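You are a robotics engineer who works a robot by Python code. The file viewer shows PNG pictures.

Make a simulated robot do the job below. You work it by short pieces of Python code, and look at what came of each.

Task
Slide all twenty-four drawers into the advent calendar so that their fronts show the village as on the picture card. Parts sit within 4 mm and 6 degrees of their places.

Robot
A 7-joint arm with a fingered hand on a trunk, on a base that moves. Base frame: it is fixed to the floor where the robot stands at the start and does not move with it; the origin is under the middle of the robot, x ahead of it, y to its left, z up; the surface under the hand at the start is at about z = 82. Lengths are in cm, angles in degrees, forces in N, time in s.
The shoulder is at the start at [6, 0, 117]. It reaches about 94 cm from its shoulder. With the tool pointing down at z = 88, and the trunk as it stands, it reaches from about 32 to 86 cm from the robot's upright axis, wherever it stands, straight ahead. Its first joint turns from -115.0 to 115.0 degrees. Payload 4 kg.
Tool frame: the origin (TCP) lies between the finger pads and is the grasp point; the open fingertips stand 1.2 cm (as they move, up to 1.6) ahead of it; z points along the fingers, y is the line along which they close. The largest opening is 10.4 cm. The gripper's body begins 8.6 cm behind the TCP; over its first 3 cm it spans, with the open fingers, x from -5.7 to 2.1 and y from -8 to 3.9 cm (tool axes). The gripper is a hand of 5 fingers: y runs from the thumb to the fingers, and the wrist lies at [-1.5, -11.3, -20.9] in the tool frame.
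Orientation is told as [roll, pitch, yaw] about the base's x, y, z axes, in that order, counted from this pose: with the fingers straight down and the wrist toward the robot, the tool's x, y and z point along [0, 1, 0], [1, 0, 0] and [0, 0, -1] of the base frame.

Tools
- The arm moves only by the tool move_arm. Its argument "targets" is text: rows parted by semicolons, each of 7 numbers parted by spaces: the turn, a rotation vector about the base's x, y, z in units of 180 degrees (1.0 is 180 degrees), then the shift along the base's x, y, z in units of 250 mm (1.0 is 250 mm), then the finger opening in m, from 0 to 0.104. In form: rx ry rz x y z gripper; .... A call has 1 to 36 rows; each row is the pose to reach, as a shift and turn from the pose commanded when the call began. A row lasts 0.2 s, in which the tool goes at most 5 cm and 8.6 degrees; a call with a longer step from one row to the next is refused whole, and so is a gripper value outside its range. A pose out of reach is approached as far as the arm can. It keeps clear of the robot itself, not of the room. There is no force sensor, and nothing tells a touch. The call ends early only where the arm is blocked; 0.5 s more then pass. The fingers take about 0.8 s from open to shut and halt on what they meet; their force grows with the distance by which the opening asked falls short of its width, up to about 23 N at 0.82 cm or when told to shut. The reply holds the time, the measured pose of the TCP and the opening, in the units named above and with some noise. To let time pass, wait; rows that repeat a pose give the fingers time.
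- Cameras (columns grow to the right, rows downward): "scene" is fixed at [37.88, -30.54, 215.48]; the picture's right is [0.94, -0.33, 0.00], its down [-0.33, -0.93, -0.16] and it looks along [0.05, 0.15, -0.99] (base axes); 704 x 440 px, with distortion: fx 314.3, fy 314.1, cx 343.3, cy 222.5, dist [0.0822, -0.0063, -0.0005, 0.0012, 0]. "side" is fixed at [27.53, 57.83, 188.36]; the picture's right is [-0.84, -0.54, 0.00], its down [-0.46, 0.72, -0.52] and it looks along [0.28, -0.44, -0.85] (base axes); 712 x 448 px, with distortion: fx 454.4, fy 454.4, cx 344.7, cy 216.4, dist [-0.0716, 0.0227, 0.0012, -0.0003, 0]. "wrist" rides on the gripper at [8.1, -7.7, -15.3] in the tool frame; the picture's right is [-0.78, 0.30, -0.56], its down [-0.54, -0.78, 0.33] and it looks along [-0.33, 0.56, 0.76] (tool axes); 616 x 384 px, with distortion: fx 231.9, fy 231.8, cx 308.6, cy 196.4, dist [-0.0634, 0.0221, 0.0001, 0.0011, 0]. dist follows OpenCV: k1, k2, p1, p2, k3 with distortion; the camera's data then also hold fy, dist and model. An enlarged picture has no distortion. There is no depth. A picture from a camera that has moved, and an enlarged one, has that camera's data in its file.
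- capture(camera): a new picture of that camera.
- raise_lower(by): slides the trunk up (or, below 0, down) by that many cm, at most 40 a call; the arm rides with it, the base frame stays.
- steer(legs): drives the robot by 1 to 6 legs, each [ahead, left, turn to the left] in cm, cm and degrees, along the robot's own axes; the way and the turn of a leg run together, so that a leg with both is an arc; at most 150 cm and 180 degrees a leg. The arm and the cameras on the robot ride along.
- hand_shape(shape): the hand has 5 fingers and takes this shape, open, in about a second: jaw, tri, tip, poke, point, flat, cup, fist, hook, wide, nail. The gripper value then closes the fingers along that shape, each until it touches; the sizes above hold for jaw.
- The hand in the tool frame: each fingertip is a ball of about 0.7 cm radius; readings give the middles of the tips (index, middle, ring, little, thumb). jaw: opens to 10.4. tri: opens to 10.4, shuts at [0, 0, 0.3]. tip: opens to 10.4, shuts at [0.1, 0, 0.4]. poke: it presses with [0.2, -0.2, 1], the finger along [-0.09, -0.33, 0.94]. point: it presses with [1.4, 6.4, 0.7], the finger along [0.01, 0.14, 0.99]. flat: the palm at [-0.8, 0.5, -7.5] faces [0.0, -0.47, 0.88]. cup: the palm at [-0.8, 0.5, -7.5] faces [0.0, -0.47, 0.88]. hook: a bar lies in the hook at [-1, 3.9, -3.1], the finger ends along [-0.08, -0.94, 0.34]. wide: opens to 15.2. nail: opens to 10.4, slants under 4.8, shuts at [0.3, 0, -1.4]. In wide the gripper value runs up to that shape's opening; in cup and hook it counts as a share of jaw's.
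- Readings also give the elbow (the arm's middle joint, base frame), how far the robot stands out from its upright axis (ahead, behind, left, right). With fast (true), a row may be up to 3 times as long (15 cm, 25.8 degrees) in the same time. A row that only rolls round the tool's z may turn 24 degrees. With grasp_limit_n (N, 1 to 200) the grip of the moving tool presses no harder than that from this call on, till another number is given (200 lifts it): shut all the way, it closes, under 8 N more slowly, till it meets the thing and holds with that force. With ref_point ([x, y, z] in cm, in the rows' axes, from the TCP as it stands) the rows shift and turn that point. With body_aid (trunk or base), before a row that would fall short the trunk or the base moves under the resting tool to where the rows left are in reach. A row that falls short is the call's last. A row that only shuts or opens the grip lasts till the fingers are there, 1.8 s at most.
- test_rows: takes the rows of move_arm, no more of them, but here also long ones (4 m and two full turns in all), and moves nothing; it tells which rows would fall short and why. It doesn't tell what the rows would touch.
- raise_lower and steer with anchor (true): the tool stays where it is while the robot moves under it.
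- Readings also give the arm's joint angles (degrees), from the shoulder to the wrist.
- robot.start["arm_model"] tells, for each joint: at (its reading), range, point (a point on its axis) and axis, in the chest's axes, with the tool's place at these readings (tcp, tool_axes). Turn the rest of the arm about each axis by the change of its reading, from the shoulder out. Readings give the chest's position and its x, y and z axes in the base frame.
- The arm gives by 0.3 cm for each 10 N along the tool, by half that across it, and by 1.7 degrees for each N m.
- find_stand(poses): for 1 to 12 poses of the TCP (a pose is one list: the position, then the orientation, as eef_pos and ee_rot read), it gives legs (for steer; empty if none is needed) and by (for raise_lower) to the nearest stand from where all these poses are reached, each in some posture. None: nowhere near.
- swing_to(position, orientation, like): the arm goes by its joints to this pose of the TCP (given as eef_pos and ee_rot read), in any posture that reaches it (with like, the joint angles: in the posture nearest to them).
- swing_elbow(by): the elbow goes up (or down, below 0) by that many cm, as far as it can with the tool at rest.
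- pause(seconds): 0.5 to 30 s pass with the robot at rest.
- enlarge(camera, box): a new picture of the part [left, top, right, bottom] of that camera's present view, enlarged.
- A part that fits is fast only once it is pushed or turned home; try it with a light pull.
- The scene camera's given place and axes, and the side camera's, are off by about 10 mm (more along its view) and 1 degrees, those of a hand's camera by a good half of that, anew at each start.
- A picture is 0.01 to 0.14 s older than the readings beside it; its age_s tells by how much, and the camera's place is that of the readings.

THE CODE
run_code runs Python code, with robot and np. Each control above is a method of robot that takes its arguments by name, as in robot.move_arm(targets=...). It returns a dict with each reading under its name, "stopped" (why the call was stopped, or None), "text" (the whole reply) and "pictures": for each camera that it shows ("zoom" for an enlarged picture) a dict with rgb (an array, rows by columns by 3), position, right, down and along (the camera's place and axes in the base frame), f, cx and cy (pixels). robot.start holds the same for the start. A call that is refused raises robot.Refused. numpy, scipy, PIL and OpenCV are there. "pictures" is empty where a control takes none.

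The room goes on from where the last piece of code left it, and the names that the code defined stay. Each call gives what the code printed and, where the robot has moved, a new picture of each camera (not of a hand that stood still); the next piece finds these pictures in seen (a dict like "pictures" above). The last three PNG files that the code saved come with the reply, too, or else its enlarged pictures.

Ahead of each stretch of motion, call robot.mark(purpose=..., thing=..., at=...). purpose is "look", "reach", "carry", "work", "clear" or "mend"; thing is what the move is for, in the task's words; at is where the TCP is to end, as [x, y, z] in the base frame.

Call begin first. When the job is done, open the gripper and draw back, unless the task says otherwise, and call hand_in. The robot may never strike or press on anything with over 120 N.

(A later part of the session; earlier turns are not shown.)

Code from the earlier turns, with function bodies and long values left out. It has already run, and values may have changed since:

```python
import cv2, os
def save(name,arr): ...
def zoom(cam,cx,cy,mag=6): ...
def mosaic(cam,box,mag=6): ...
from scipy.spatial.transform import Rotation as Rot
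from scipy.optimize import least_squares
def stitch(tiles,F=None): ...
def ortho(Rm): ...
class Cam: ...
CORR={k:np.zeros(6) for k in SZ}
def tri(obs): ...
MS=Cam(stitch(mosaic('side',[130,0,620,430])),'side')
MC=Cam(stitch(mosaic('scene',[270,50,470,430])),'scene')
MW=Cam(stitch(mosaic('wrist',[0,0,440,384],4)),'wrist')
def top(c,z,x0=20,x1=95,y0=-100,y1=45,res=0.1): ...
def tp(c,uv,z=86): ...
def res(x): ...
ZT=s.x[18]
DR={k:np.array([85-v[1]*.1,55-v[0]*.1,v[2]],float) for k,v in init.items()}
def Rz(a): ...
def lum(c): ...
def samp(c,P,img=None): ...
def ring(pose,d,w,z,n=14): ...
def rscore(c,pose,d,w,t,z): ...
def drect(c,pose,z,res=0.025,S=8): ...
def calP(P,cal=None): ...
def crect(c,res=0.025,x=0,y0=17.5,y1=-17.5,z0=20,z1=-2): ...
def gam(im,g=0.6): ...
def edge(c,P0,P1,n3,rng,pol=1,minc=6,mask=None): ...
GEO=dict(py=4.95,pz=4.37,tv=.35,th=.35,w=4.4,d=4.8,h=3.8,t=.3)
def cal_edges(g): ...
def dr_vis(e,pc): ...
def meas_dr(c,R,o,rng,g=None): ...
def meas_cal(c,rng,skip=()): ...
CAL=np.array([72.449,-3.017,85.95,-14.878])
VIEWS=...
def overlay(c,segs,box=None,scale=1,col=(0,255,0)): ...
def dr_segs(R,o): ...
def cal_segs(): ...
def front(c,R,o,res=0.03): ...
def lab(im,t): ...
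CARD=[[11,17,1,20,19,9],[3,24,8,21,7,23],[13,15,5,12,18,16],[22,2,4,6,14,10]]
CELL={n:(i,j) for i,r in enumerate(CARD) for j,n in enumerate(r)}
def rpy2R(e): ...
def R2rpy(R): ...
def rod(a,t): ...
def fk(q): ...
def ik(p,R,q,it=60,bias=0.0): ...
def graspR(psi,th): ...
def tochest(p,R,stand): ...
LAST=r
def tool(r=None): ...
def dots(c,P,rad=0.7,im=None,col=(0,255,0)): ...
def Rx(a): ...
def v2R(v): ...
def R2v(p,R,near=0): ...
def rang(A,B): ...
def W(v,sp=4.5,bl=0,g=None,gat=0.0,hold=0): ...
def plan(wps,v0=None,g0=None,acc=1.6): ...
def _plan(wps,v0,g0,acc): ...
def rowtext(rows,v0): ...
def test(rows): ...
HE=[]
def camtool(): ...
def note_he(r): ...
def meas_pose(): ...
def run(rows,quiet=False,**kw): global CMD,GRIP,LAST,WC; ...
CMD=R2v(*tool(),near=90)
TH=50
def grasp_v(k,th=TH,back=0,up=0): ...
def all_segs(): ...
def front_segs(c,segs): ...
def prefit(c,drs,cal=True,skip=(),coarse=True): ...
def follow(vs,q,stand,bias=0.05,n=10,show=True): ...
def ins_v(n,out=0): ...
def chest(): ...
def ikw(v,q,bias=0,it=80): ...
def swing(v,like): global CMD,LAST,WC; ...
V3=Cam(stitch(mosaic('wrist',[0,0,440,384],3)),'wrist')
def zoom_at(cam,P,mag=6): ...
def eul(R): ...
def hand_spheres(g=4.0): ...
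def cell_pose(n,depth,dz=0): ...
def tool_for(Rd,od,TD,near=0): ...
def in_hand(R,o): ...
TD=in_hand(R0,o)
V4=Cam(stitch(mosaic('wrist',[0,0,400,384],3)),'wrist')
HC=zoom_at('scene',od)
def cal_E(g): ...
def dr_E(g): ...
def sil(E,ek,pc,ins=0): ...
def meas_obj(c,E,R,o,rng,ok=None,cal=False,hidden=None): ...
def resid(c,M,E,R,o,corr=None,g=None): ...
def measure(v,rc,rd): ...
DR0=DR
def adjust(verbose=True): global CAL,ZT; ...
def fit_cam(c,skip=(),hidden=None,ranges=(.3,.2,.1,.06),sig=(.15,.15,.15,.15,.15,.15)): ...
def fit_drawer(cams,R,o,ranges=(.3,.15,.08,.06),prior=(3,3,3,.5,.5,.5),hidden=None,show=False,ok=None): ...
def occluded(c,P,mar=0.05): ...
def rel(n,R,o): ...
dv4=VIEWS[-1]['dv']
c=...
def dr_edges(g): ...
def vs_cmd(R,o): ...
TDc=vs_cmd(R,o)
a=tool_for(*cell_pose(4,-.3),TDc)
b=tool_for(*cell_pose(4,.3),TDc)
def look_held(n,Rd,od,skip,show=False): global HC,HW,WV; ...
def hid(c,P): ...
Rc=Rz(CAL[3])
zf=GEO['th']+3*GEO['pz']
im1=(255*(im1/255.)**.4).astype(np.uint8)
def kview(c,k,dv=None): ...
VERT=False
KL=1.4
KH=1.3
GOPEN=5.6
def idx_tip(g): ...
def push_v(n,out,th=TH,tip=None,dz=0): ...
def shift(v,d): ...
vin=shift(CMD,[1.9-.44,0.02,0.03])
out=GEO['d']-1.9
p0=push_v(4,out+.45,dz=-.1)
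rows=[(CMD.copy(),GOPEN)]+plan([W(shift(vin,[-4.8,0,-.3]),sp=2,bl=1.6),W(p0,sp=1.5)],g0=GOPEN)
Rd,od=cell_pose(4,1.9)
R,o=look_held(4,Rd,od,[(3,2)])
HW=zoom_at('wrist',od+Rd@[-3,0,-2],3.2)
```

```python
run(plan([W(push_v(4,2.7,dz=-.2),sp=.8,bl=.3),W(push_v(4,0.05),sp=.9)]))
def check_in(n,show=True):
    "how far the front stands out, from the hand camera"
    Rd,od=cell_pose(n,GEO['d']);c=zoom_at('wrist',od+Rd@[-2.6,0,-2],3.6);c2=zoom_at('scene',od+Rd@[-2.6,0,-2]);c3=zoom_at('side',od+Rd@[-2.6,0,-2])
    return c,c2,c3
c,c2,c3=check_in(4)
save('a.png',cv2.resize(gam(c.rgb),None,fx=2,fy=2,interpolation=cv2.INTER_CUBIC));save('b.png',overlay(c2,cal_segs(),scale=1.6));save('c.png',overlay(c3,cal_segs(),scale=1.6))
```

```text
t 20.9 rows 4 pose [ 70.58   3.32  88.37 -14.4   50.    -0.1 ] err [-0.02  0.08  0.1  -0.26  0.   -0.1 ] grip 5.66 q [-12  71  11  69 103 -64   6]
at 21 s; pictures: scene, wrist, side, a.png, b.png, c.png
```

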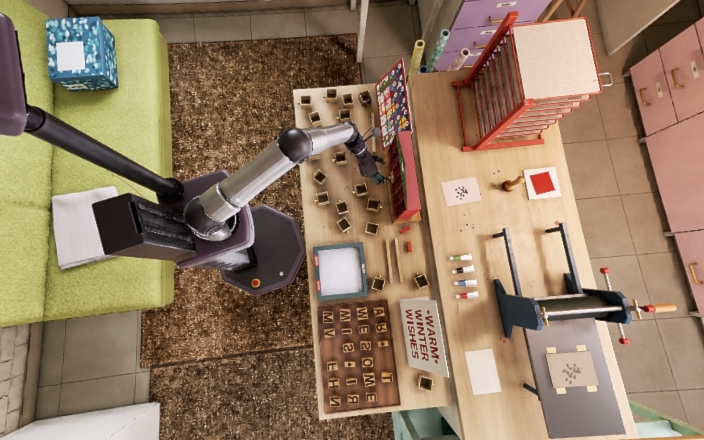

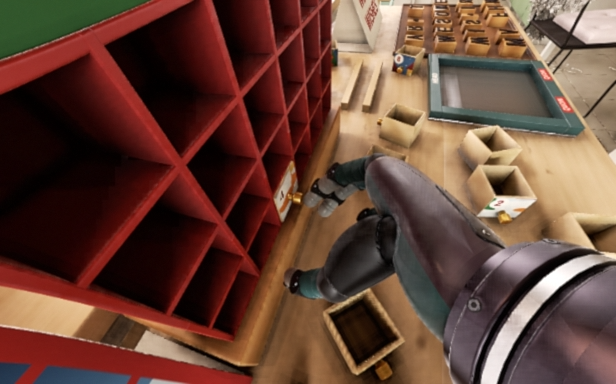

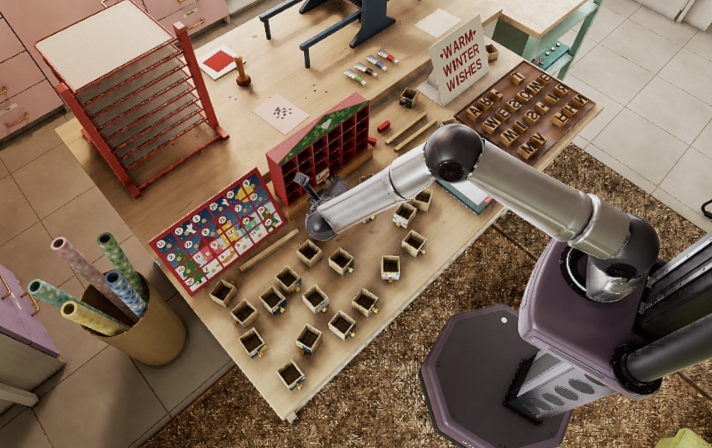

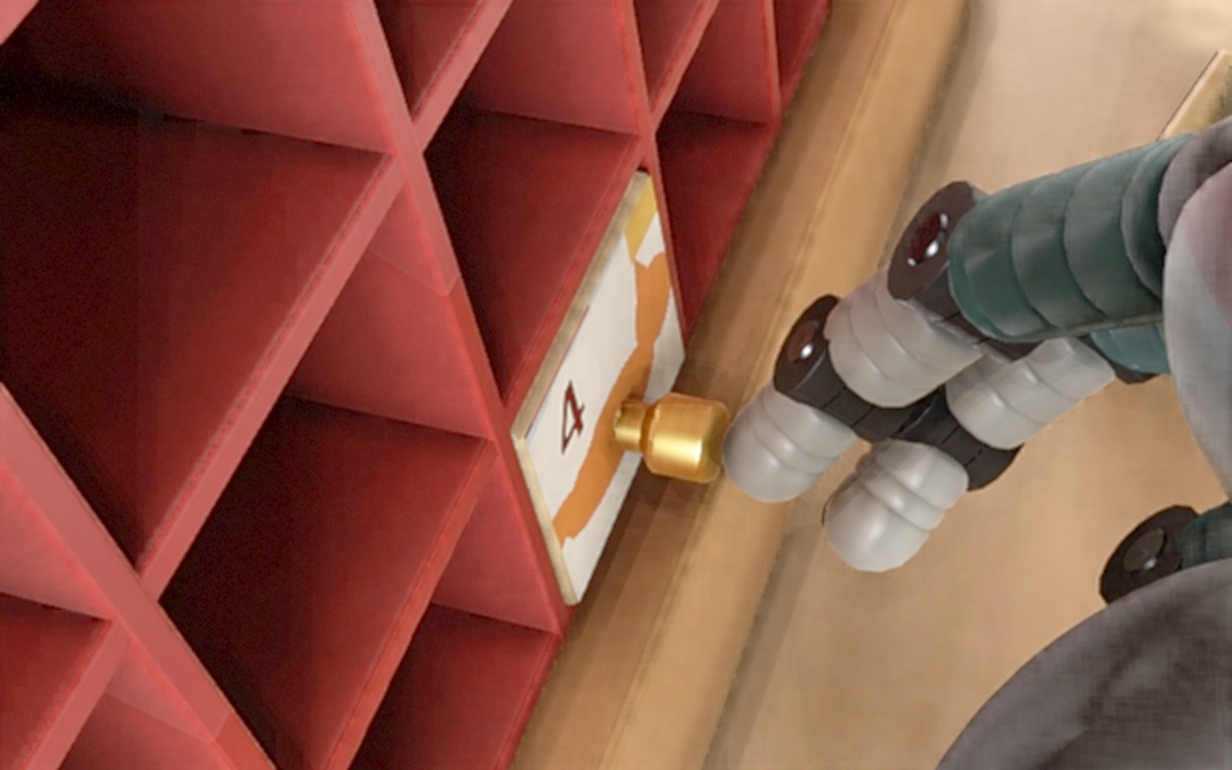

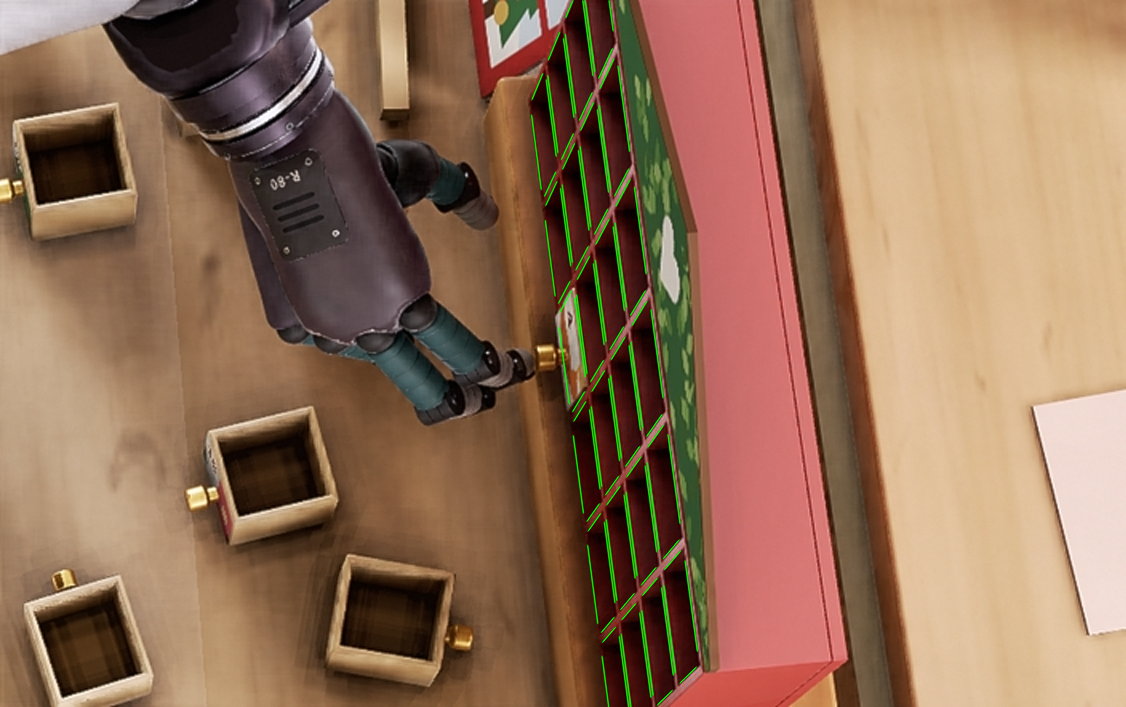

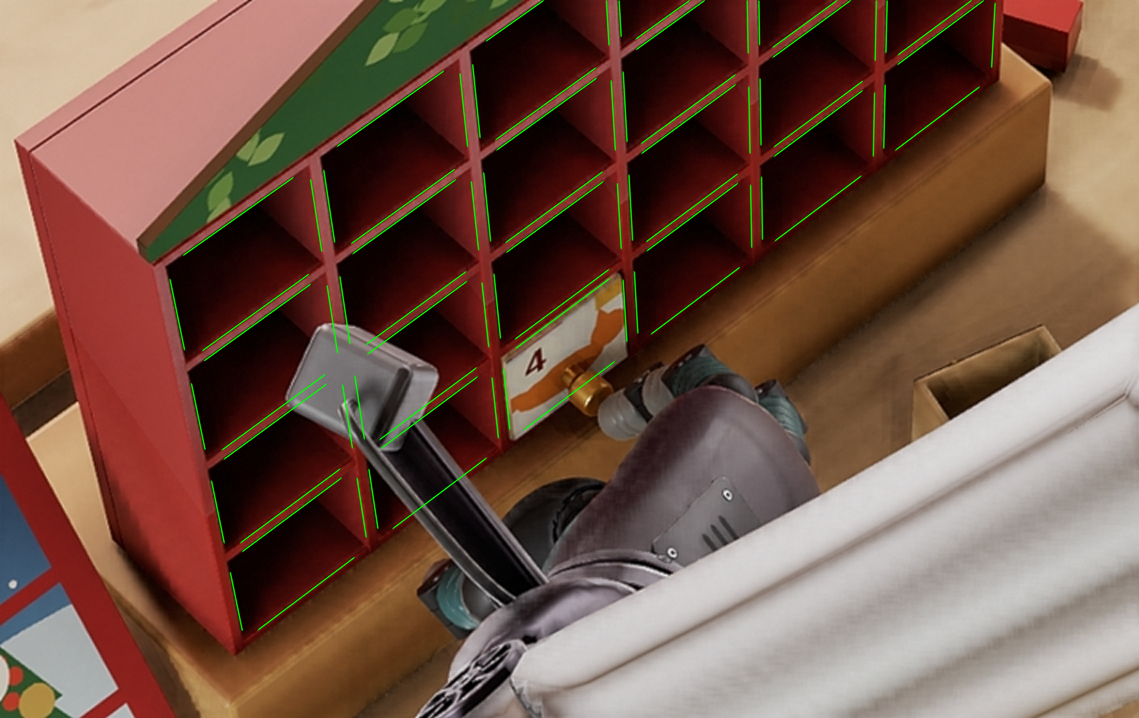

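```python
FILLED=[(3,2)]
def wrist_fix(extra=()):
    global WV
    WV=Cam(stitch(mosaic('wrist',[0,0,360,384],2.2)),'wrist')
    return fit_cam(WV,skip=list(FILLED)+list(extra),hidden=occluded)
def stand_out(n,cams,guess=.1):
    DE=dr_E(GEO);Rd,od=cell_pose(n,GEO['d'],dz=-.05);res=[]
    for c,dv in cams:
        name=c.name;co=CORR[name]+(0 if dv is None else dv);x=guess
        for rng in(.25,.1):
            CORR['tmp']=co;c.name='tmp'
            try: M=meas_obj(c,DE,Rd,od-Rd[:,0]*x,rng,ok=lambda k:DE['tag'][k] in('front_b','v-1-1','v-11'),hidden=occluded)
            finally: c.name=name
            if not M: x=np.nan;break
            x=least_squares(lambda t:resid(c,M,DE,Rd,od-Rd[:,0]*t[0],co),[x],loss='cauchy').x[0]
        res.append((name,round(float(x),2),len(M['ek']) if M else 0))
    return res
dv,info=wrist_fix();print(dv,info);print(stand_out(4,[(c,dv),(c2,None),(c3,None)]))
run(plan([W(push_v(4,-.2),sp=.5)]))
c,c2,c3=check_in(4);dv,info=wrist_fix();print(dv,info);print(stand_out(4,[(c,dv),(c2,None),(c3,None)]));print(LAST['fingertips'])
def cal_shift(c):
    CE=cal_E(GEO);M=meas_obj(c,CE,Rz(CAL[3]),CAL[:3],.15,lambda k:CE['tag'][k][:2] not in FILLED and CE['tag'][k][2]!='B',True,occluded)
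    s=least_squares(lambda x:resid(c,M,CE,Rz(CAL[3]+x[2]),calP([x[0],x[1],0])),np.zeros(3),loss='cauchy');return s.x,len(M['ek'])
print(cal_shift(c2),cal_shift(c3))
save('a.png',cv2.resize(gam(c.rgb),None,fx=2,fy=2,interpolation=cv2.INTER_CUBIC))
```

```text
[-0.064  0.083 -0.103 -0.026 -0.11  -0.04 ] n 69 med 0.39 sd [0.05 0.05 0.04 0.02 0.02 0.02]
[('wrist', 0.15, 5), ('scene', 0.15, 5), ('side', 0.15, 5)]
t 21.7 rows 1 pose [ 70.76   3.18  88.17 -14.4   50.    -0.1 ] err [-0.08 -0.   -0.1  -0.26  0.   -0.1 ] grip 5.66 q [-12  71  11  68 103 -64   6]
[-0.022  0.067 -0.158  0.001 -0.058 -0.003] n 70 med 0.38 sd [0.05 0.04 0.04 0.01 0.02 0.02]
[('wrist', 0.0, 5), ('scene', -0.01, 5), ('side', 0.0, 5)]
[[0.84, 3.43, 0.44], [-0.87, 3.52, 0.4], [-2.53, -0.68, -5.51], [-3.57, -0.92, -6.25], [0.05, -3.68, 0.29]]
(array([-0.006, -0.007,  0.015]), 61) (array([-0.009,  0.007, -0.018]), 32)
at 22 s; pictures: scene, wrist, side, a.png
```

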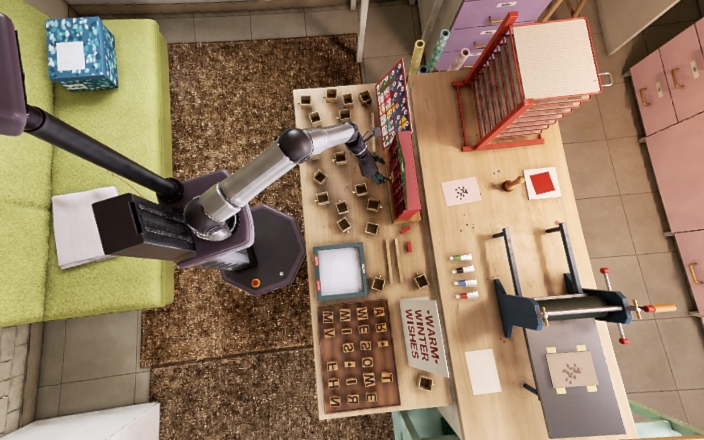

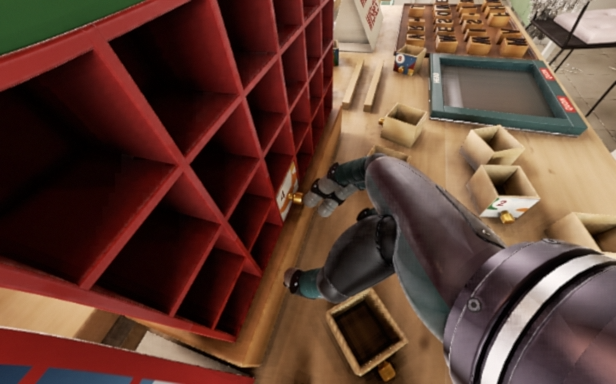

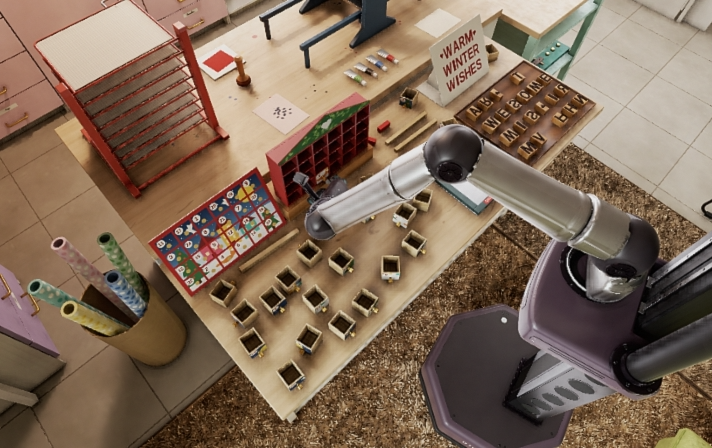

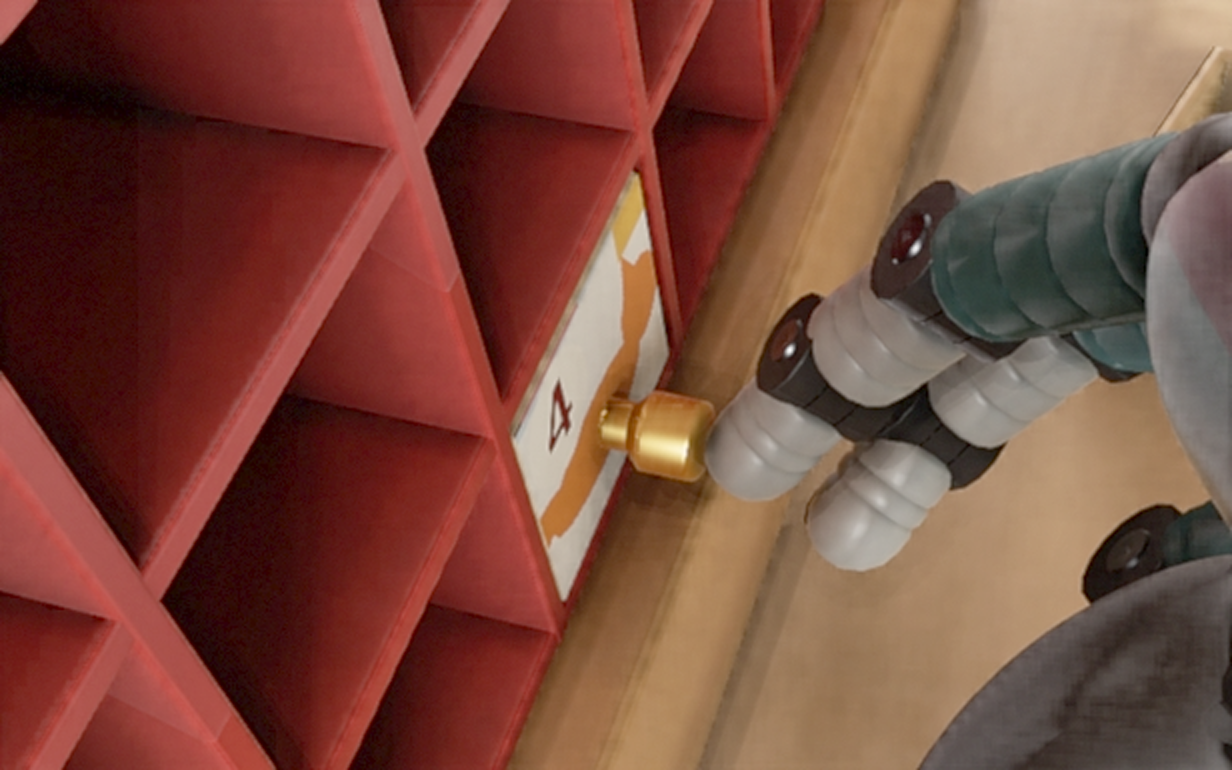

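```python
ZTAB=ZT-GEO['h'];print(ZTAB,ZTAB-CAL[2])
def ctop(c,z,x0=-42,x1=22,y0=-92,y1=55,res=.1):
    Rc=Rz(CAL[3]);o=calP([x1,y1,0]);o[2]=z
    im=np.ascontiguousarray(c.rect(o,-Rc[:,1],-Rc[:,0],y1-y0,x1-x0,res))
    for x in range(-40,21,10):
        r=int((x1-x)/res);cv2.line(im,(0,r),(im.shape[1],r),(0,255,0),1);cv2.putText(im,str(x),(2,r-2),0,.5,(0,255,0),1)
    for y in range(-90,51,10):
        r=int((y1-y)/res);cv2.line(im,(r,0),(r,im.shape[0]),(0,255,0),1);cv2.putText(im,str(y),(r+2,12),0,.5,(0,255,0),1)
    return im
save('a.png',ctop(MC,ZTAB));save('b.png',ctop(MS,ZTAB))
```

```text
81.81723685205408 -5.010780984616943
at 22 s; pictures: a.png, b.png
```

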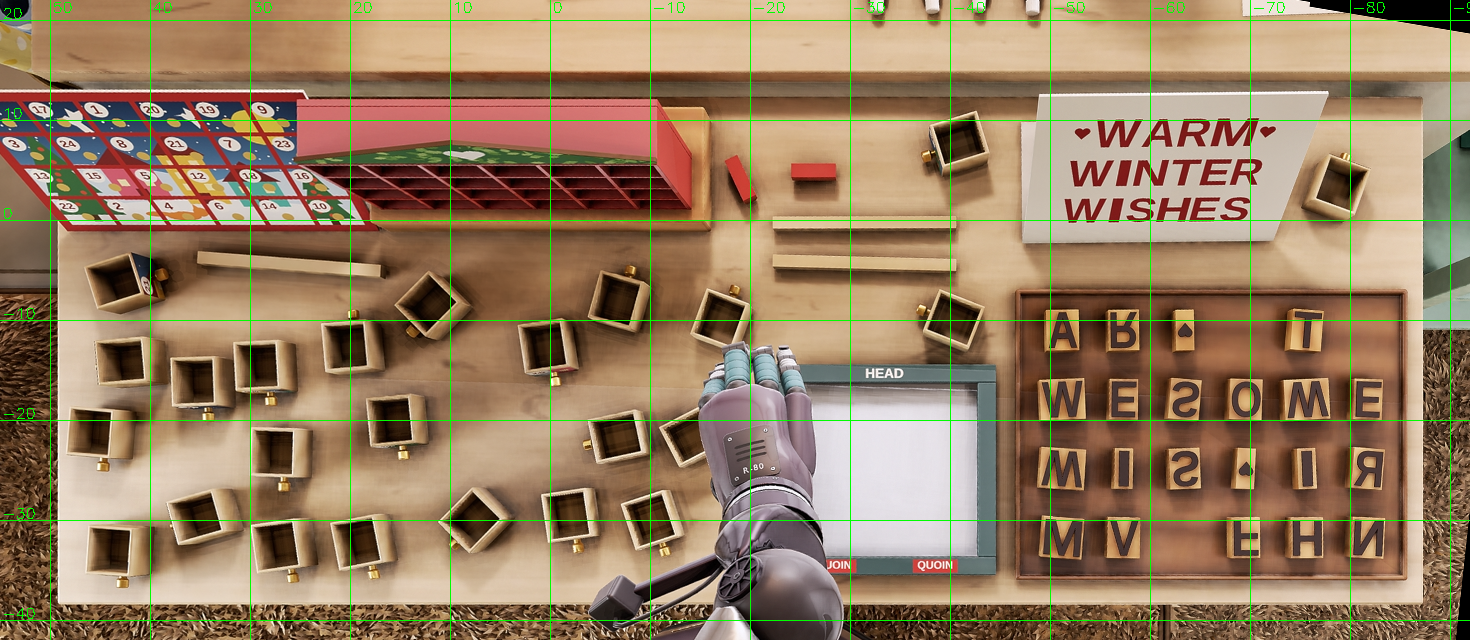

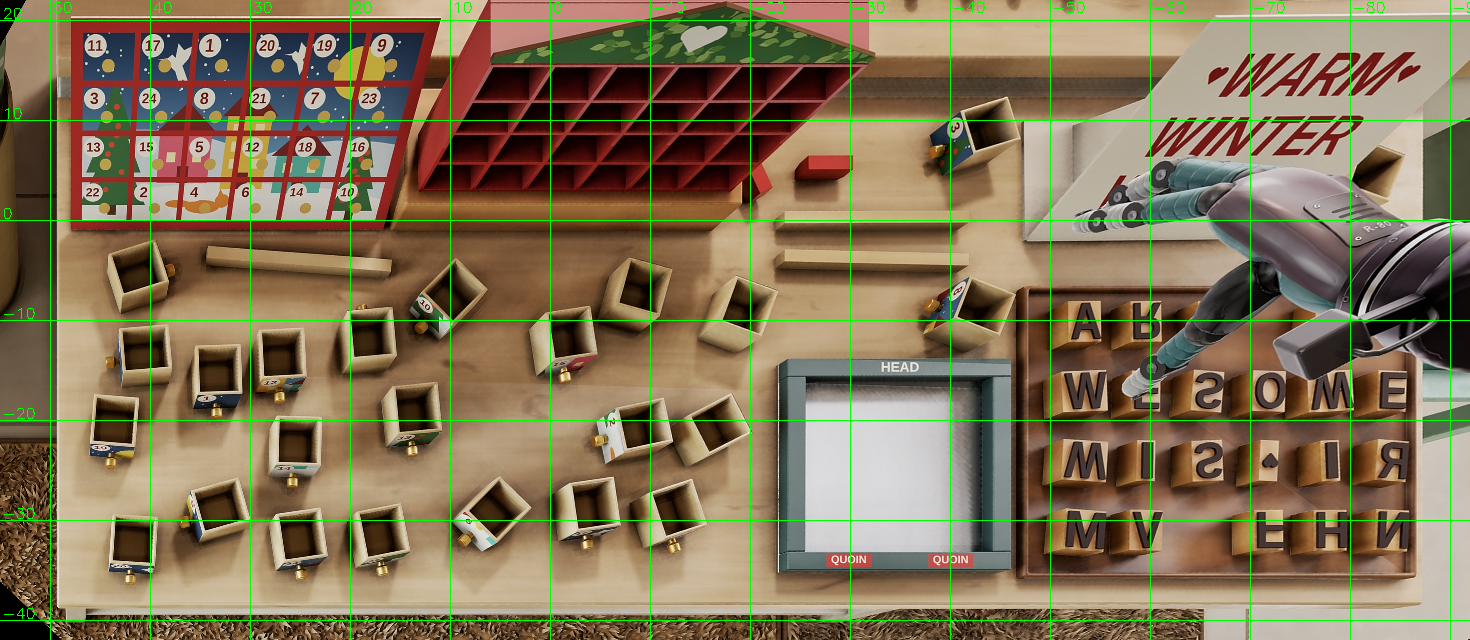

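```python
DR={k:v.copy() for k,v in DR0.items()};DR.pop('4')
def cbox(x0,x1,y0,y1,z0,z1,R=None):
    c=calP([(x0+x1)/2,(y0+y1)/2,0]);c[2]=ZTAB+(z0+z1)/2
    return c,Rz(CAL[3])@(np.eye(3) if R is None else R),np.array([x1-x0,y1-y0,z1-z0])/2
Ry=lambda a:Rot.from_euler('y',a,degrees=True).as_matrix()
def obstacles(skip=()):
    O={'table':cbox(-38.5,80,-87,49.5,-8,0),'plinth':cbox(-1,10.5,-16,16,0,5),'cal':cbox(0,5.4,-14.95,14.95,5,22.7),'gable':cbox(0,.5,-15,15,22.7,25),'gable2':cbox(0,.5,-9,9,25,28.4),
       'card':cbox(3.25,3.65,16.5,48,-1.1,17.8,Ry(28)),'sign':cbox(2.4,2.8,-72.7,-47.3,-1.2,18.7,Ry(29)),'sign2':cbox(7,10,-72.7,-47.3,0,17.4),'stick':cbox(-5.3,-3.9,16,34.5,0,1.2,Rz(-3.7)),
       'sticks':cbox(-5.3,0,-40.7,-22.7,0,1.2),'reds':cbox(1,6,-29,-18,0,1.6),'frame':cbox(-35.3,-14.7,-44.8,-22.8,0,1.7),'tray':cbox(-36,-7,-85.7,-46.7,0,2.8)}
    for (i,j) in FILLED:
        y=(2.5-j)*GEO['py'];z=5.01+GEO['th']+(3-i)*GEO['pz']+KH;O['k%d'%CARD[i][j]]=cbox(-1.4,0,y-.5,y+.5,z-.5,z+.5)
    for k,(x,y,a) in DR.items():
        if k in skip: continue
        R=Rz(a);O[k]=(np.array([x,y,ZT-1.9]),R,np.array([2.4,2.2,1.9]));O[k+'kn']=(np.array([x,y,ZTAB+KH])+R@[-3.1,0,0],R,np.array([.7,.55,.55]))
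    return O
def clear(rows,skip=(),held=None,top=3,sub=2,ign=()):
    O={k:v for k,v in obstacles(skip).items() if k not in ign};best={}
    vs=[]
    for a,b in zip(rows[:-1],rows[1:]): vs+=[(a[0]+(b[0]-a[0])*t,b[1]) for t in np.arange(sub)/sub]
    vs.append(rows[-1])
    for n_,(v,g) in enumerate(vs):
        C,r=hand_spheres(g if g>1 else 3.9);R=v2R(v);C=C@R.T+v[:3]
        if held is not None:
            q=np.array([[sx*2.3,sy*2.1,sz] for sx in(-1,0,1) for sy in(-1,0,1) for sz in(-.1,-3.7)]+[[-3.7,0,-3.]])
            Ch=(q@held[0].T+held[1])@R.T+v[:3]
        for k,(c,Rb,h) in O.items():
            d=np.linalg.norm(np.maximum(abs((C-c)@Rb)-h,0),axis=1)-r;i=d.argmin()
            if k not in best or d[i]<best[k][0]: best[k]=(round(float(d[i]),2),n_//sub,int(i))
            if held is not None and k!='table':
                d=np.linalg.norm(np.maximum(abs((Ch-c)@Rb)-h,0),axis=1).min()-.1
                if d<best[k][0]: best[k]=(round(float(d),2),n_//sub,'held')
    return sorted(best.items(),key=lambda t:t[1][0])[:top]
for k in DR:
    rows=[(grasp_v(k,back=b,up=u),GOPEN) for b,u in((1.2,5.5),(.6,2.7),(0,0))]
    print(k,round(DR[k][2]),clear(rows,skip=[k],top=4,ign=['table']))
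print(clear([(grasp_v('17'),GOPEN)],skip=['17']))
```

```text
B -99 [('19', (-0.88, 2, 34)), ('21', (0.09, 2, 2)), ('19kn', (2.98, 2, 34)), ('1', (4.43, 2, 16))]
19 -19 [('20', (-0.47, 2, 63)), ('9', (2.3, 2, 34)), ('9kn', (4.0, 2, 36)), ('20kn', (4.17, 2, 65))]
20 -18 [('9', (2.17, 2, 18)), ('9kn', (2.25, 2, 16)), ('19kn', (8.12, 2, 0)), ('24', (8.36, 2, 34))]
9 -88 [('20', (-0.85, 2, 62)), ('20kn', (1.72, 2, 62)), ('19', (3.45, 2, 6)), ('24', (4.49, 2, 16))]
24 -6 [('22', (-0.36, 2, 33)), ('22kn', (1.59, 2, 33)), ('9', (2.76, 2, 0)), ('14kn', (5.69, 2, 16))]
22 -3 [('24', (0.79, 2, 2)), ('6kn', (2.28, 2, 31)), ('24kn', (2.61, 2, 2)), ('6', (3.04, 2, 18))]
14 -16 [('24', (-0.85, 2, 62)), ('9', (0.7, 2, 5)), ('22', (1.41, 2, 37)), ('24kn', (2.64, 2, 64))]
1 -12 [('12', (-0.76, 2, 17)), ('14', (-0.34, 2, 36)), ('12kn', (0.15, 2, 31)), ('9', (0.58, 2, 64))]
12 -11 [('1', (-0.9, 2, 2)), ('14', (-0.85, 2, 62)), ('C', (1.19, 2, 18)), ('1kn', (1.75, 2, 2))]
C 171 [('cal', (-4.3, 0, 114)), ('gable', (-0.94, 0, 125)), ('10', (0.13, 2, 5)), ('10kn', (0.64, 2, 1))]
13 -9 [('6', (1.16, 2, 64)), ('22', (1.51, 2, 55)), ('6kn', (3.54, 2, 64)), ('14', (4.3, 2, 4))]
10 -59 [('C', (-0.43, 2, 57)), ('13', (0.51, 2, 64)), ('stick', (1.55, 2, 1)), ('Ckn', (2.84, 2, 5))]
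6 -59 [('22', (2.06, 2, 55)), ('22kn', (3.99, 2, 56)), ('13kn', (4.44, 2, 2)), ('17', (4.62, 2, 17))]
15 -5 [('2', (0.37, 2, 52)), ('2kn', (1.36, 2, 62)), ('D', (2.12, 2, 16)), ('17', (3.61, 2, 65))]
D 150 [('cal', (-2.8, 0, 77)), ('plinth', (-0.95, 2, 64)), ('gable', (1.68, 0, 104)), ('E', (2.92, 2, 4))]
E 146 [('plinth', (1.02, 2, 54)), ('cal', (1.75, 0, 40)), ('D', (2.63, 2, 20)), ('reds', (2.69, 2, 63))]
2 -92 [('17', (-0.75, 2, 34)), ('15', (2.35, 2, 5)), ('15kn', (2.64, 2, 4)), ('6', (3.21, 2, 65))]
F 103 [('E', (1.7, 2, 36)), ('frame', (1.73, 2, 57)), ('2', (3.59, 2, 16)), ('D', (6.61, 2, 20))]
3 -87 [('sticks', (1.21, 2, 31)), ('reds', (3.72, 2, 65)), ('cal', (5.18, 0, 114)), ('sign', (5.88, 2, 18))]
8 -125 [('frame', (0.17, 2, 31)), ('sticks', (0.78, 2, 0)), ('tray', (5.64, 2, 0)), ('reds', (7.33, 2, 99))]
H 146 [('sign2', (0.37, 2, 34)), ('sign', (2.78, 0, 18)), ('tray', (8.92, 2, 0)), ('3', (29.45, 2, 20))]
17 -6 [('6', (2.28, 2, 1)), ('2', (4.37, 2, 16)), ('6kn', (6.03, 2, 2)), ('2kn', (6.07, 2, 16))]
21 93 [('card', (-0.11, 2, 34)), ('stick', (1.13, 2, 60)), ('B', (1.16, 2, 2)), ('1', (3.51, 2, 5))]
[('table', (0.85, 0, 29)), ('6', (2.28, 0, 1)), ('2', (4.37, 0, 16))]
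at 22 s; pictures: none, as the robot has not moved
```

```python
GOPEN=5.5;DROOP=1.3;PRE=-0.55;DIN=2.0
def mark(p,n,v): robot.mark(purpose=p,thing='drawer %s'%n,at=[round(float(x),1) for x in v[:3]])
def checked(rows,skip=(),held=None,ign=(),lim=0.05,dry=False):
    c=clear(rows,skip,held,4,ign=ign);t=test(rows).split('\n')[0];print('rows',len(rows),'clear',c,'|',t)
    if not dry and (c[0][1][0]<lim or 'every row is in reach' not in t): raise RuntimeError('path not ok')
def retreat():
    "first waypoint away from the calendar, if the hand is there"
    q=(CMD[:3]-CAL[:3])@Rz(CAL[3])
    if q[0]>-6 and abs(q[1])<20:
        v=shift(CMD,[-4.5,0,0]);v[2]=max(v[2],90.3);return [W(v,bl=2.5,g=GOPEN)]
    return []
def pick_rows(k,via=None,th=TH,g=GOPEN,back=(2.2,.6),gv=None):
    G=lambda b,u:(grasp_v(k,th,b,u) if gv is None else np.r_[gv[:3]+Rz(gv[3])@[-b,0,u],gv[3:]])
    return plan((retreat() if via is None else via)+[W(G(back[0],7.5),bl=3.5,g=g),W(G(back[1],3),sp=2.8,bl=1.2),W(G(0,0),sp=1.3)])
def pick(k,name=None,lim=.05,dry=False,**kw):
    global TD,HW
    rows=pick_rows(k,**kw);q=(CMD[:3]-CAL[:3])@Rz(CAL[3])
    checked(rows[1:],[k],lim=lim,dry=dry,ign=['k%d'%LASTN])
    if dry: return rows
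    mark('reach',name or k,rows[-1][0]);run(rows+[(rows[-1][0],0.)],grasp_limit_n=10)
    return held(k)
def held(k):
    global TD,HW
    R0,o0=Rz(DR[k][2]),np.r_[DR[k][:2],ZT];HW=zoom_at('wrist',o0-[0,0,1.5],4.4)
    R,o,info=fit_drawer([(HW,None)],R0,o0);print('held',eul(R0.T@R).round(1),((o-o0)@R0).round(2),info,LAST['fingertips'][:2],LAST['fingertips'][4])
    TD=in_hand(R,o);save('a.png',overlay(HW,dr_segs(R,o)))
    if not 3.5<LAST['gripper_width']<4.3: raise RuntimeError('odd grip')
def drooped(TD):
    Rd=Rot.from_euler('y',-DROOP,degrees=True).as_matrix();c=np.array([0,0,.35]);return Rd@TD[0],c+Rd@(TD[1]-c)
def carry(k,n,via=(),lim=.05,dry=False,lift=6.3):
    T=drooped(TD);vp=tool_for(*cell_pose(n,PRE),T);vb=tool_for(*cell_pose(n,-4,.5),T)
    up=CMD.copy();up[2]+=lift
    rows=plan([W(up,sp=2.6,bl=2.0)]+list(via)+[W(vb,bl=3),W(vp,sp=2)]);checked(rows,[k],TD,lim=lim,dry=dry,ign=['plinth'] if CELL[n][0]==3 else [])
    if dry: return rows
    mark('carry',n,tool_for(*cell_pose(n,DIN),T));run(rows);DR.pop(k)
    return aim(n,T)
def aim(n,T):
    global TDc,HW,HC,RD
    p,Rt=tool();Rd,od=Rt@T[0],Rt@T[1]+p
    dv,info=wrist_fix([CELL[n]]);print('cam',dv.round(2),info)
    HW=zoom_at('wrist',od-[0,0,1.5],4.4);HC=zoom_at('scene',od)
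    R,o,info=fit_drawer([(HW,dv)],Rd,od,hidden=hid);r1=rel(n,R,o);print('wrist',r1.round(2),info)
    R,o,info=fit_drawer([(HW,dv),(HC,None)],R,o,ranges=(.15,.08,.06),hidden=hid);r2=rel(n,R,o);print('both ',r2.round(2),info)
    TDc=vs_cmd(R,o);RD=(R,o);save('b.png',cv2.resize(gam(HW.rgb,.8),None,fx=1.3,fy=1.3,interpolation=cv2.INTER_CUBIC))
    return r1,r2
LASTN=4
print(drooped(TD),TDc)
pick('17');carry('17',17)
```

```text
(array([[ 0.752, -0.   ,  0.659],
       [ 0.004, -1.   , -0.005],
       [ 0.659,  0.007, -0.752]]), array([1.764, 0.034, 0.229])) (array([[ 0.752,  0.002,  0.659],
       [ 0.   , -1.   ,  0.003],
       [ 0.659, -0.002, -0.752]]), array([ 1.749, -0.002,  0.183]))
rows 12 clear [('table', (0.85, 11, 29)), ('6', (2.32, 11, 1)), ('10', (3.22, 0, 0)), ('15', (3.25, 1, 29))] | every row is in reach
t 25.9 rows 14 pose [41.61  1.44 84.31 -6.   49.7   0.  ] err [ 0.12 -0.06  0.04 -0.21 -0.3   0.  ] grip 3.95 q [-24  64   8 125  79 -61  64]
held [0.3 0.3 0.1] [-0.07 -0.08  0.04] wrist:18/0.15 sd [0.16 0.17 0.15 0.01 0.01 0.02] [[0.87, 2.45, 0.42], [-0.83, 2.58, 0.34]] [0.08, -2.88, 0.2]
rows 12 clear [('cal', (0.5, 11, 'held')), ('gable', (0.76, 11, 'held')), ('table', (2.13, 0, 28)), ('2', (2.78, 1, 'held'))] | every row is in reach
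t 28.8 rows 12 pose [ 69.76   4.91 102.61 -14.4   48.3   -0.5 ] err [-0.08  0.02 -0.04  0.05  0.23 -0.19] grip 3.77 q [-14  54  12  75 108 -70  -2]
cam [-0.08  0.02  0.03  0.11 -0.01  0.03] n 60 med 0.31 sd [0.08 0.06 0.04 0.03 0.04 0.02]
wrist [-0.56  0.11 -0.08 -0.66 -0.73 -0.52] wrist:18/0.28 sd [0.17 0.17 0.16 0.01 0.01 0.02]
both  [-0.55  0.11 -0.09 -0.68 -0.75 -0.48] wrist:18/0.21 scene:18/0.74 sd [0.16 0.16 0.15 0.01 0.01 0.01]
at 29 s; pictures: scene, wrist, side, a.png, b.png
```

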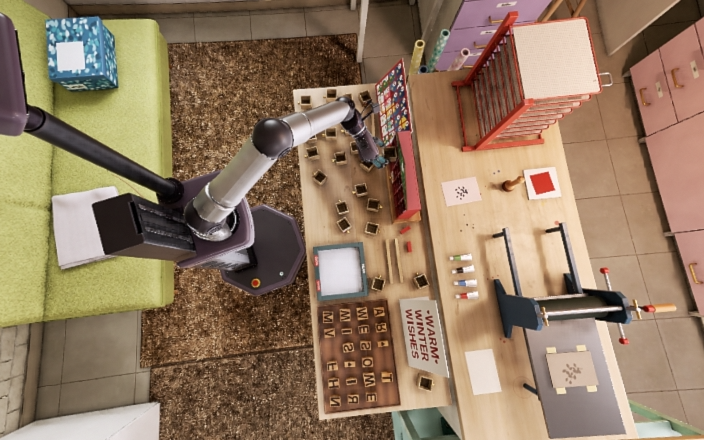

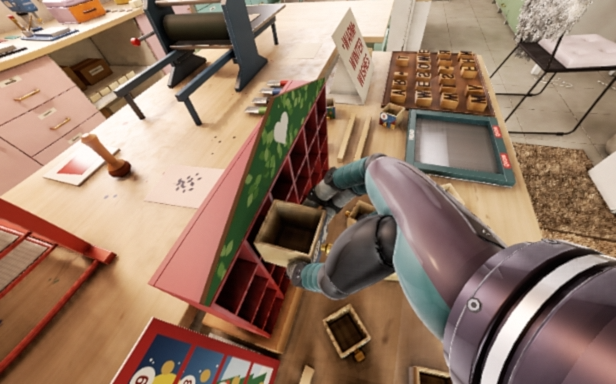

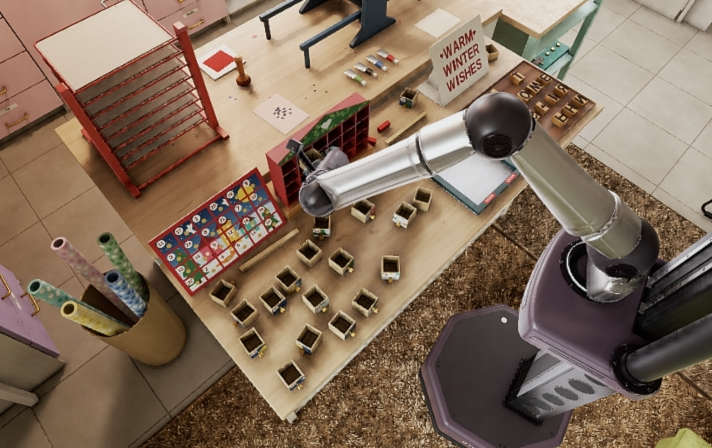

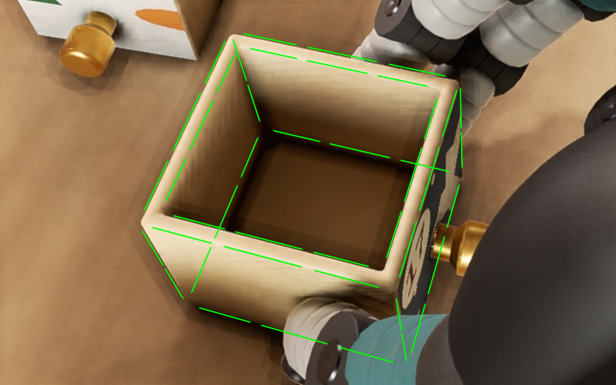

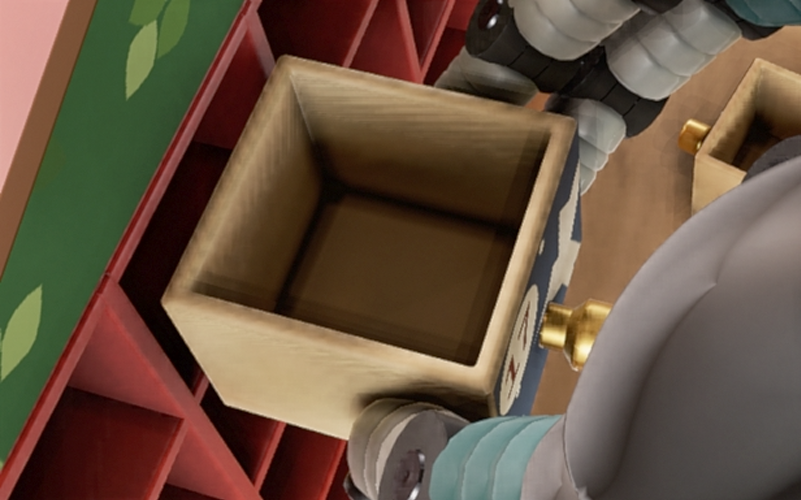

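```python
DROOP=.9
def enter(n,d1=.35):
    global TDc,HW,HC,RD
    a=tool_for(*cell_pose(n,-.22),TDc);b=tool_for(*cell_pose(n,d1),TDc)
    run(plan([W(a,sp=.25,bl=.08),W(b,sp=.35)]),quiet=True)
    Rd,od=cell_pose(n,d1);dv,info=wrist_fix([CELL[n]])
    HW=zoom_at('wrist',od-[0,0,1.5],4.4);HC=zoom_at('scene',od)
    R,o,info=fit_drawer([(HW,dv),(HC,None)],Rd,od,hidden=hid);r=rel(n,R,o);print('entered',r.round(2),info);RD=(R,o)
    save('b.png',cv2.resize(gam(HW.rgb,.8),None,fx=1.3,fy=1.3,interpolation=cv2.INTER_CUBIC))
    if r[0]<.17 or abs(r[3:]).max()>2: raise RuntimeError('not in')
    return r
def finish(n,r):
    global LASTN
    vin=shift(CMD,[DIN-r[0],-r[1]*.5,-r[2]*.5]);out=GEO['d']-DIN
    rows=plan([W(vin,sp=.8)])
    run(rows+[(vin,GOPEN)],quiet=True)
    mark('work',n,push_v(n,-.2))
    p0=push_v(n,out+1.1,dz=-.2)
    rows=plan([W(shift(vin,[-5.2,0,-.3]),sp=2.2,bl=1.8),W(p0,sp=1.7,bl=.8),W(push_v(n,out+.2,dz=-.2),sp=1.,bl=.2),W(push_v(n,-.2),sp=.9)])
    run(rows);FILLED.append(CELL[n]);LASTN=n
    return verify(n)
def verify(n):
    c,c2,c3=check_in(n);dv,info=wrist_fix();so=stand_out(n,[(c,dv),(c2,None),(c3,None)],0.03);print('stands out',n,so,'calendar',cal_shift(c2)[0].round(2))
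    save('c.png',np.hstack([gam(c.rgb,.8),c3.rgb[:c.rgb.shape[0]]]));return so
r=enter(17);finish(17,r)
```

```text
entered [ 0.14 -0.02  0.22  0.1  -4.07  0.09] wrist:10/0.11 scene:13/0.43 sd [0.2  0.32 0.21 0.01 0.01 0.01]
Traceback (most recent call last):
  File "code35", line 26, in <module>
    r=enter(17);finish(17,r)
  File "code35", line 11, in enter
    if r[0]<.17 or abs(r[3:]).max()>2: raise RuntimeError('not in')
                                       ^^^^^^^^^^^^^^^^^^^^^^^^^^^^
RuntimeError: not in
at 30 s; pictures: scene, wrist, side, b.png
```

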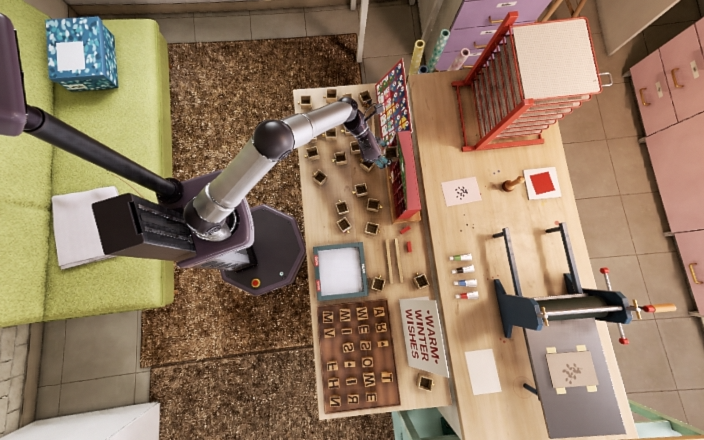

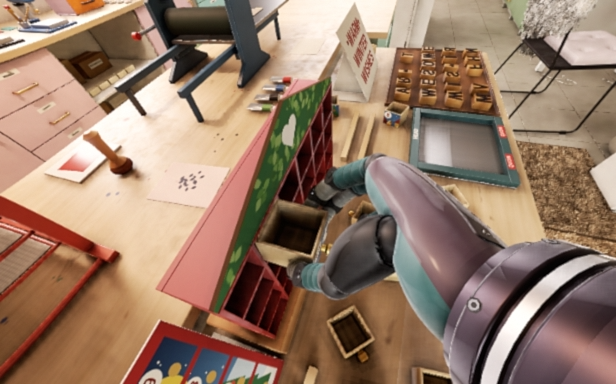

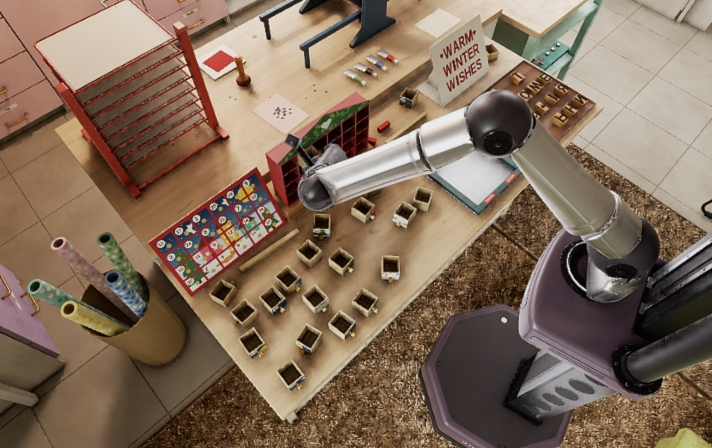

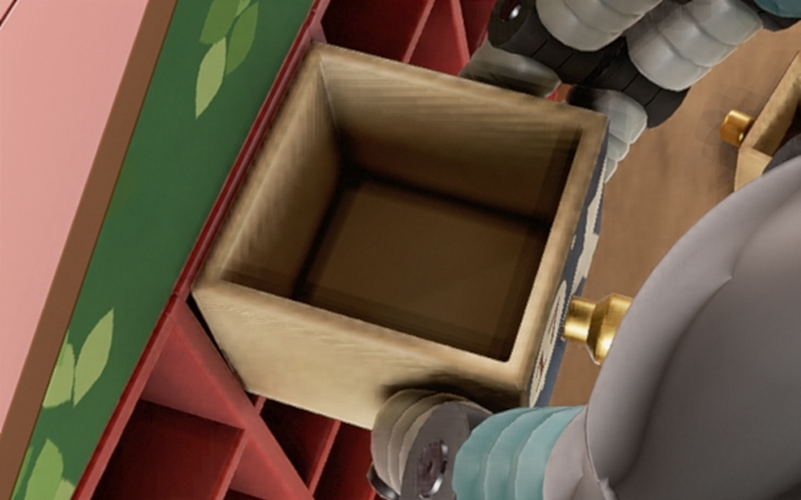

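```python
LOG=[]
def true_tool(dv,c=None):
    c=c or WV;R,p=c.pose(CORR['wrist']+dv);t,Rc=camtool()
    Rc2=Rc@Rot.from_rotvec(np.radians(CORR['wrist'][:3])).as_matrix();t2=t+Rc@CORR['wrist'][3:]
    Rt=R@Rc2.T;return p-Rt@t2,Rt
def log(tag,dv):
    v=R2v(*true_tool(dv),near=CMD[3]);e=v-CMD;e[:3]=e[:3]@Rz(CAL[3]);m=meas_pose()-CMD;m[:3]=m[:3]@Rz(CAL[3])
    LOG.append((tag,CMD.copy(),e,m,np.array(LAST['joint angles']),LAST['chest position']));print(tag,'true-cmd',e.round(2),'read-cmd',m.round(2))
dv,info=wrist_fix([CELL[17]]);print(dv,info);log('17 caught',dv)
R,o=RD;p,Rt=true_tool(dv);print('in hand now',eul((Rt@TDc[0]).T@R),Rt.T@(o-p),'TDc',TDc[1],'TD',TD[1])
print(cal_shift(HC));print(LAST['text'])
for z in (0,-3.8):
    for y in(2.2,-2.2): print(((R@[2.4,y,z]+o-cell_pose(17,0)[1])@Rz(CAL[3])-[2.4,y,z]).round(2))
print(np.array([h[0] for h in HE]).std(0))
```

```text
[-0.079 -0.035 -0.01   0.068  0.024  0.039] n 54 med 0.42 sd [0.08 0.06 0.04 0.03 0.04 0.03]
17 caught true-cmd [-0.24 -0.01 -0.16  0.07  0.11 -0.04] read-cmd [-0.13 -0.07 -0.15 -0.03 -0.01 -0.07]
in hand now [ 0.138 -4.18   0.016] [ 1.84  -0.095 -0.288] TDc [ 1.774 -0.121 -0.068] TD [ 1.864  0.03  -0.186]
(array([ 0.021, -0.011,  0.012]), 30)
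t: 30.1
eef_pos: [70.54, 4.49, 102.64]
ee_rot: [41.2, 0.3, -104.0]
gripper_width: 3.78
shape: tri
fingertips: [[0.92, 2.53, 0.35], [-0.89, 2.46, 0.34], [-2.45, -0.45, -6.61], [-3.7, -0.6, -7.03], [0.08, -2.88, 0.2]]
joint angles: [-12.4, 54.1, 12.3, 74.0, 108.8, -68.6, -3.5]
elbow: [33.58, 6.36, 137.43]
joints allow a turn about the tool's z of: [220.0, -360.0]
trunk travel left (down, up): [-75.0, 24.0]
robot x, y, heading: [0.08, -0.03, 0.1]
stands out: [72.7, 27.6, 27.6, 27.6]
chest position: [0.18, 0.04, 118.08]
chest axes: [[1.0, 0.0001, -0.0016], [-0.0001, 1.0, -0.0013], [0.0016, 0.0013, 1.0]]
[ 0.   -0.03  0.22]
[ 0.01 -0.03  0.21]
[ 0.27 -0.02  0.23]
[ 0.28 -0.02  0.22]
[0.084 0.066 0.086]
at 30 s; pictures: 282_zoom.png, 283_zoom.png, 284_zoom.png
```

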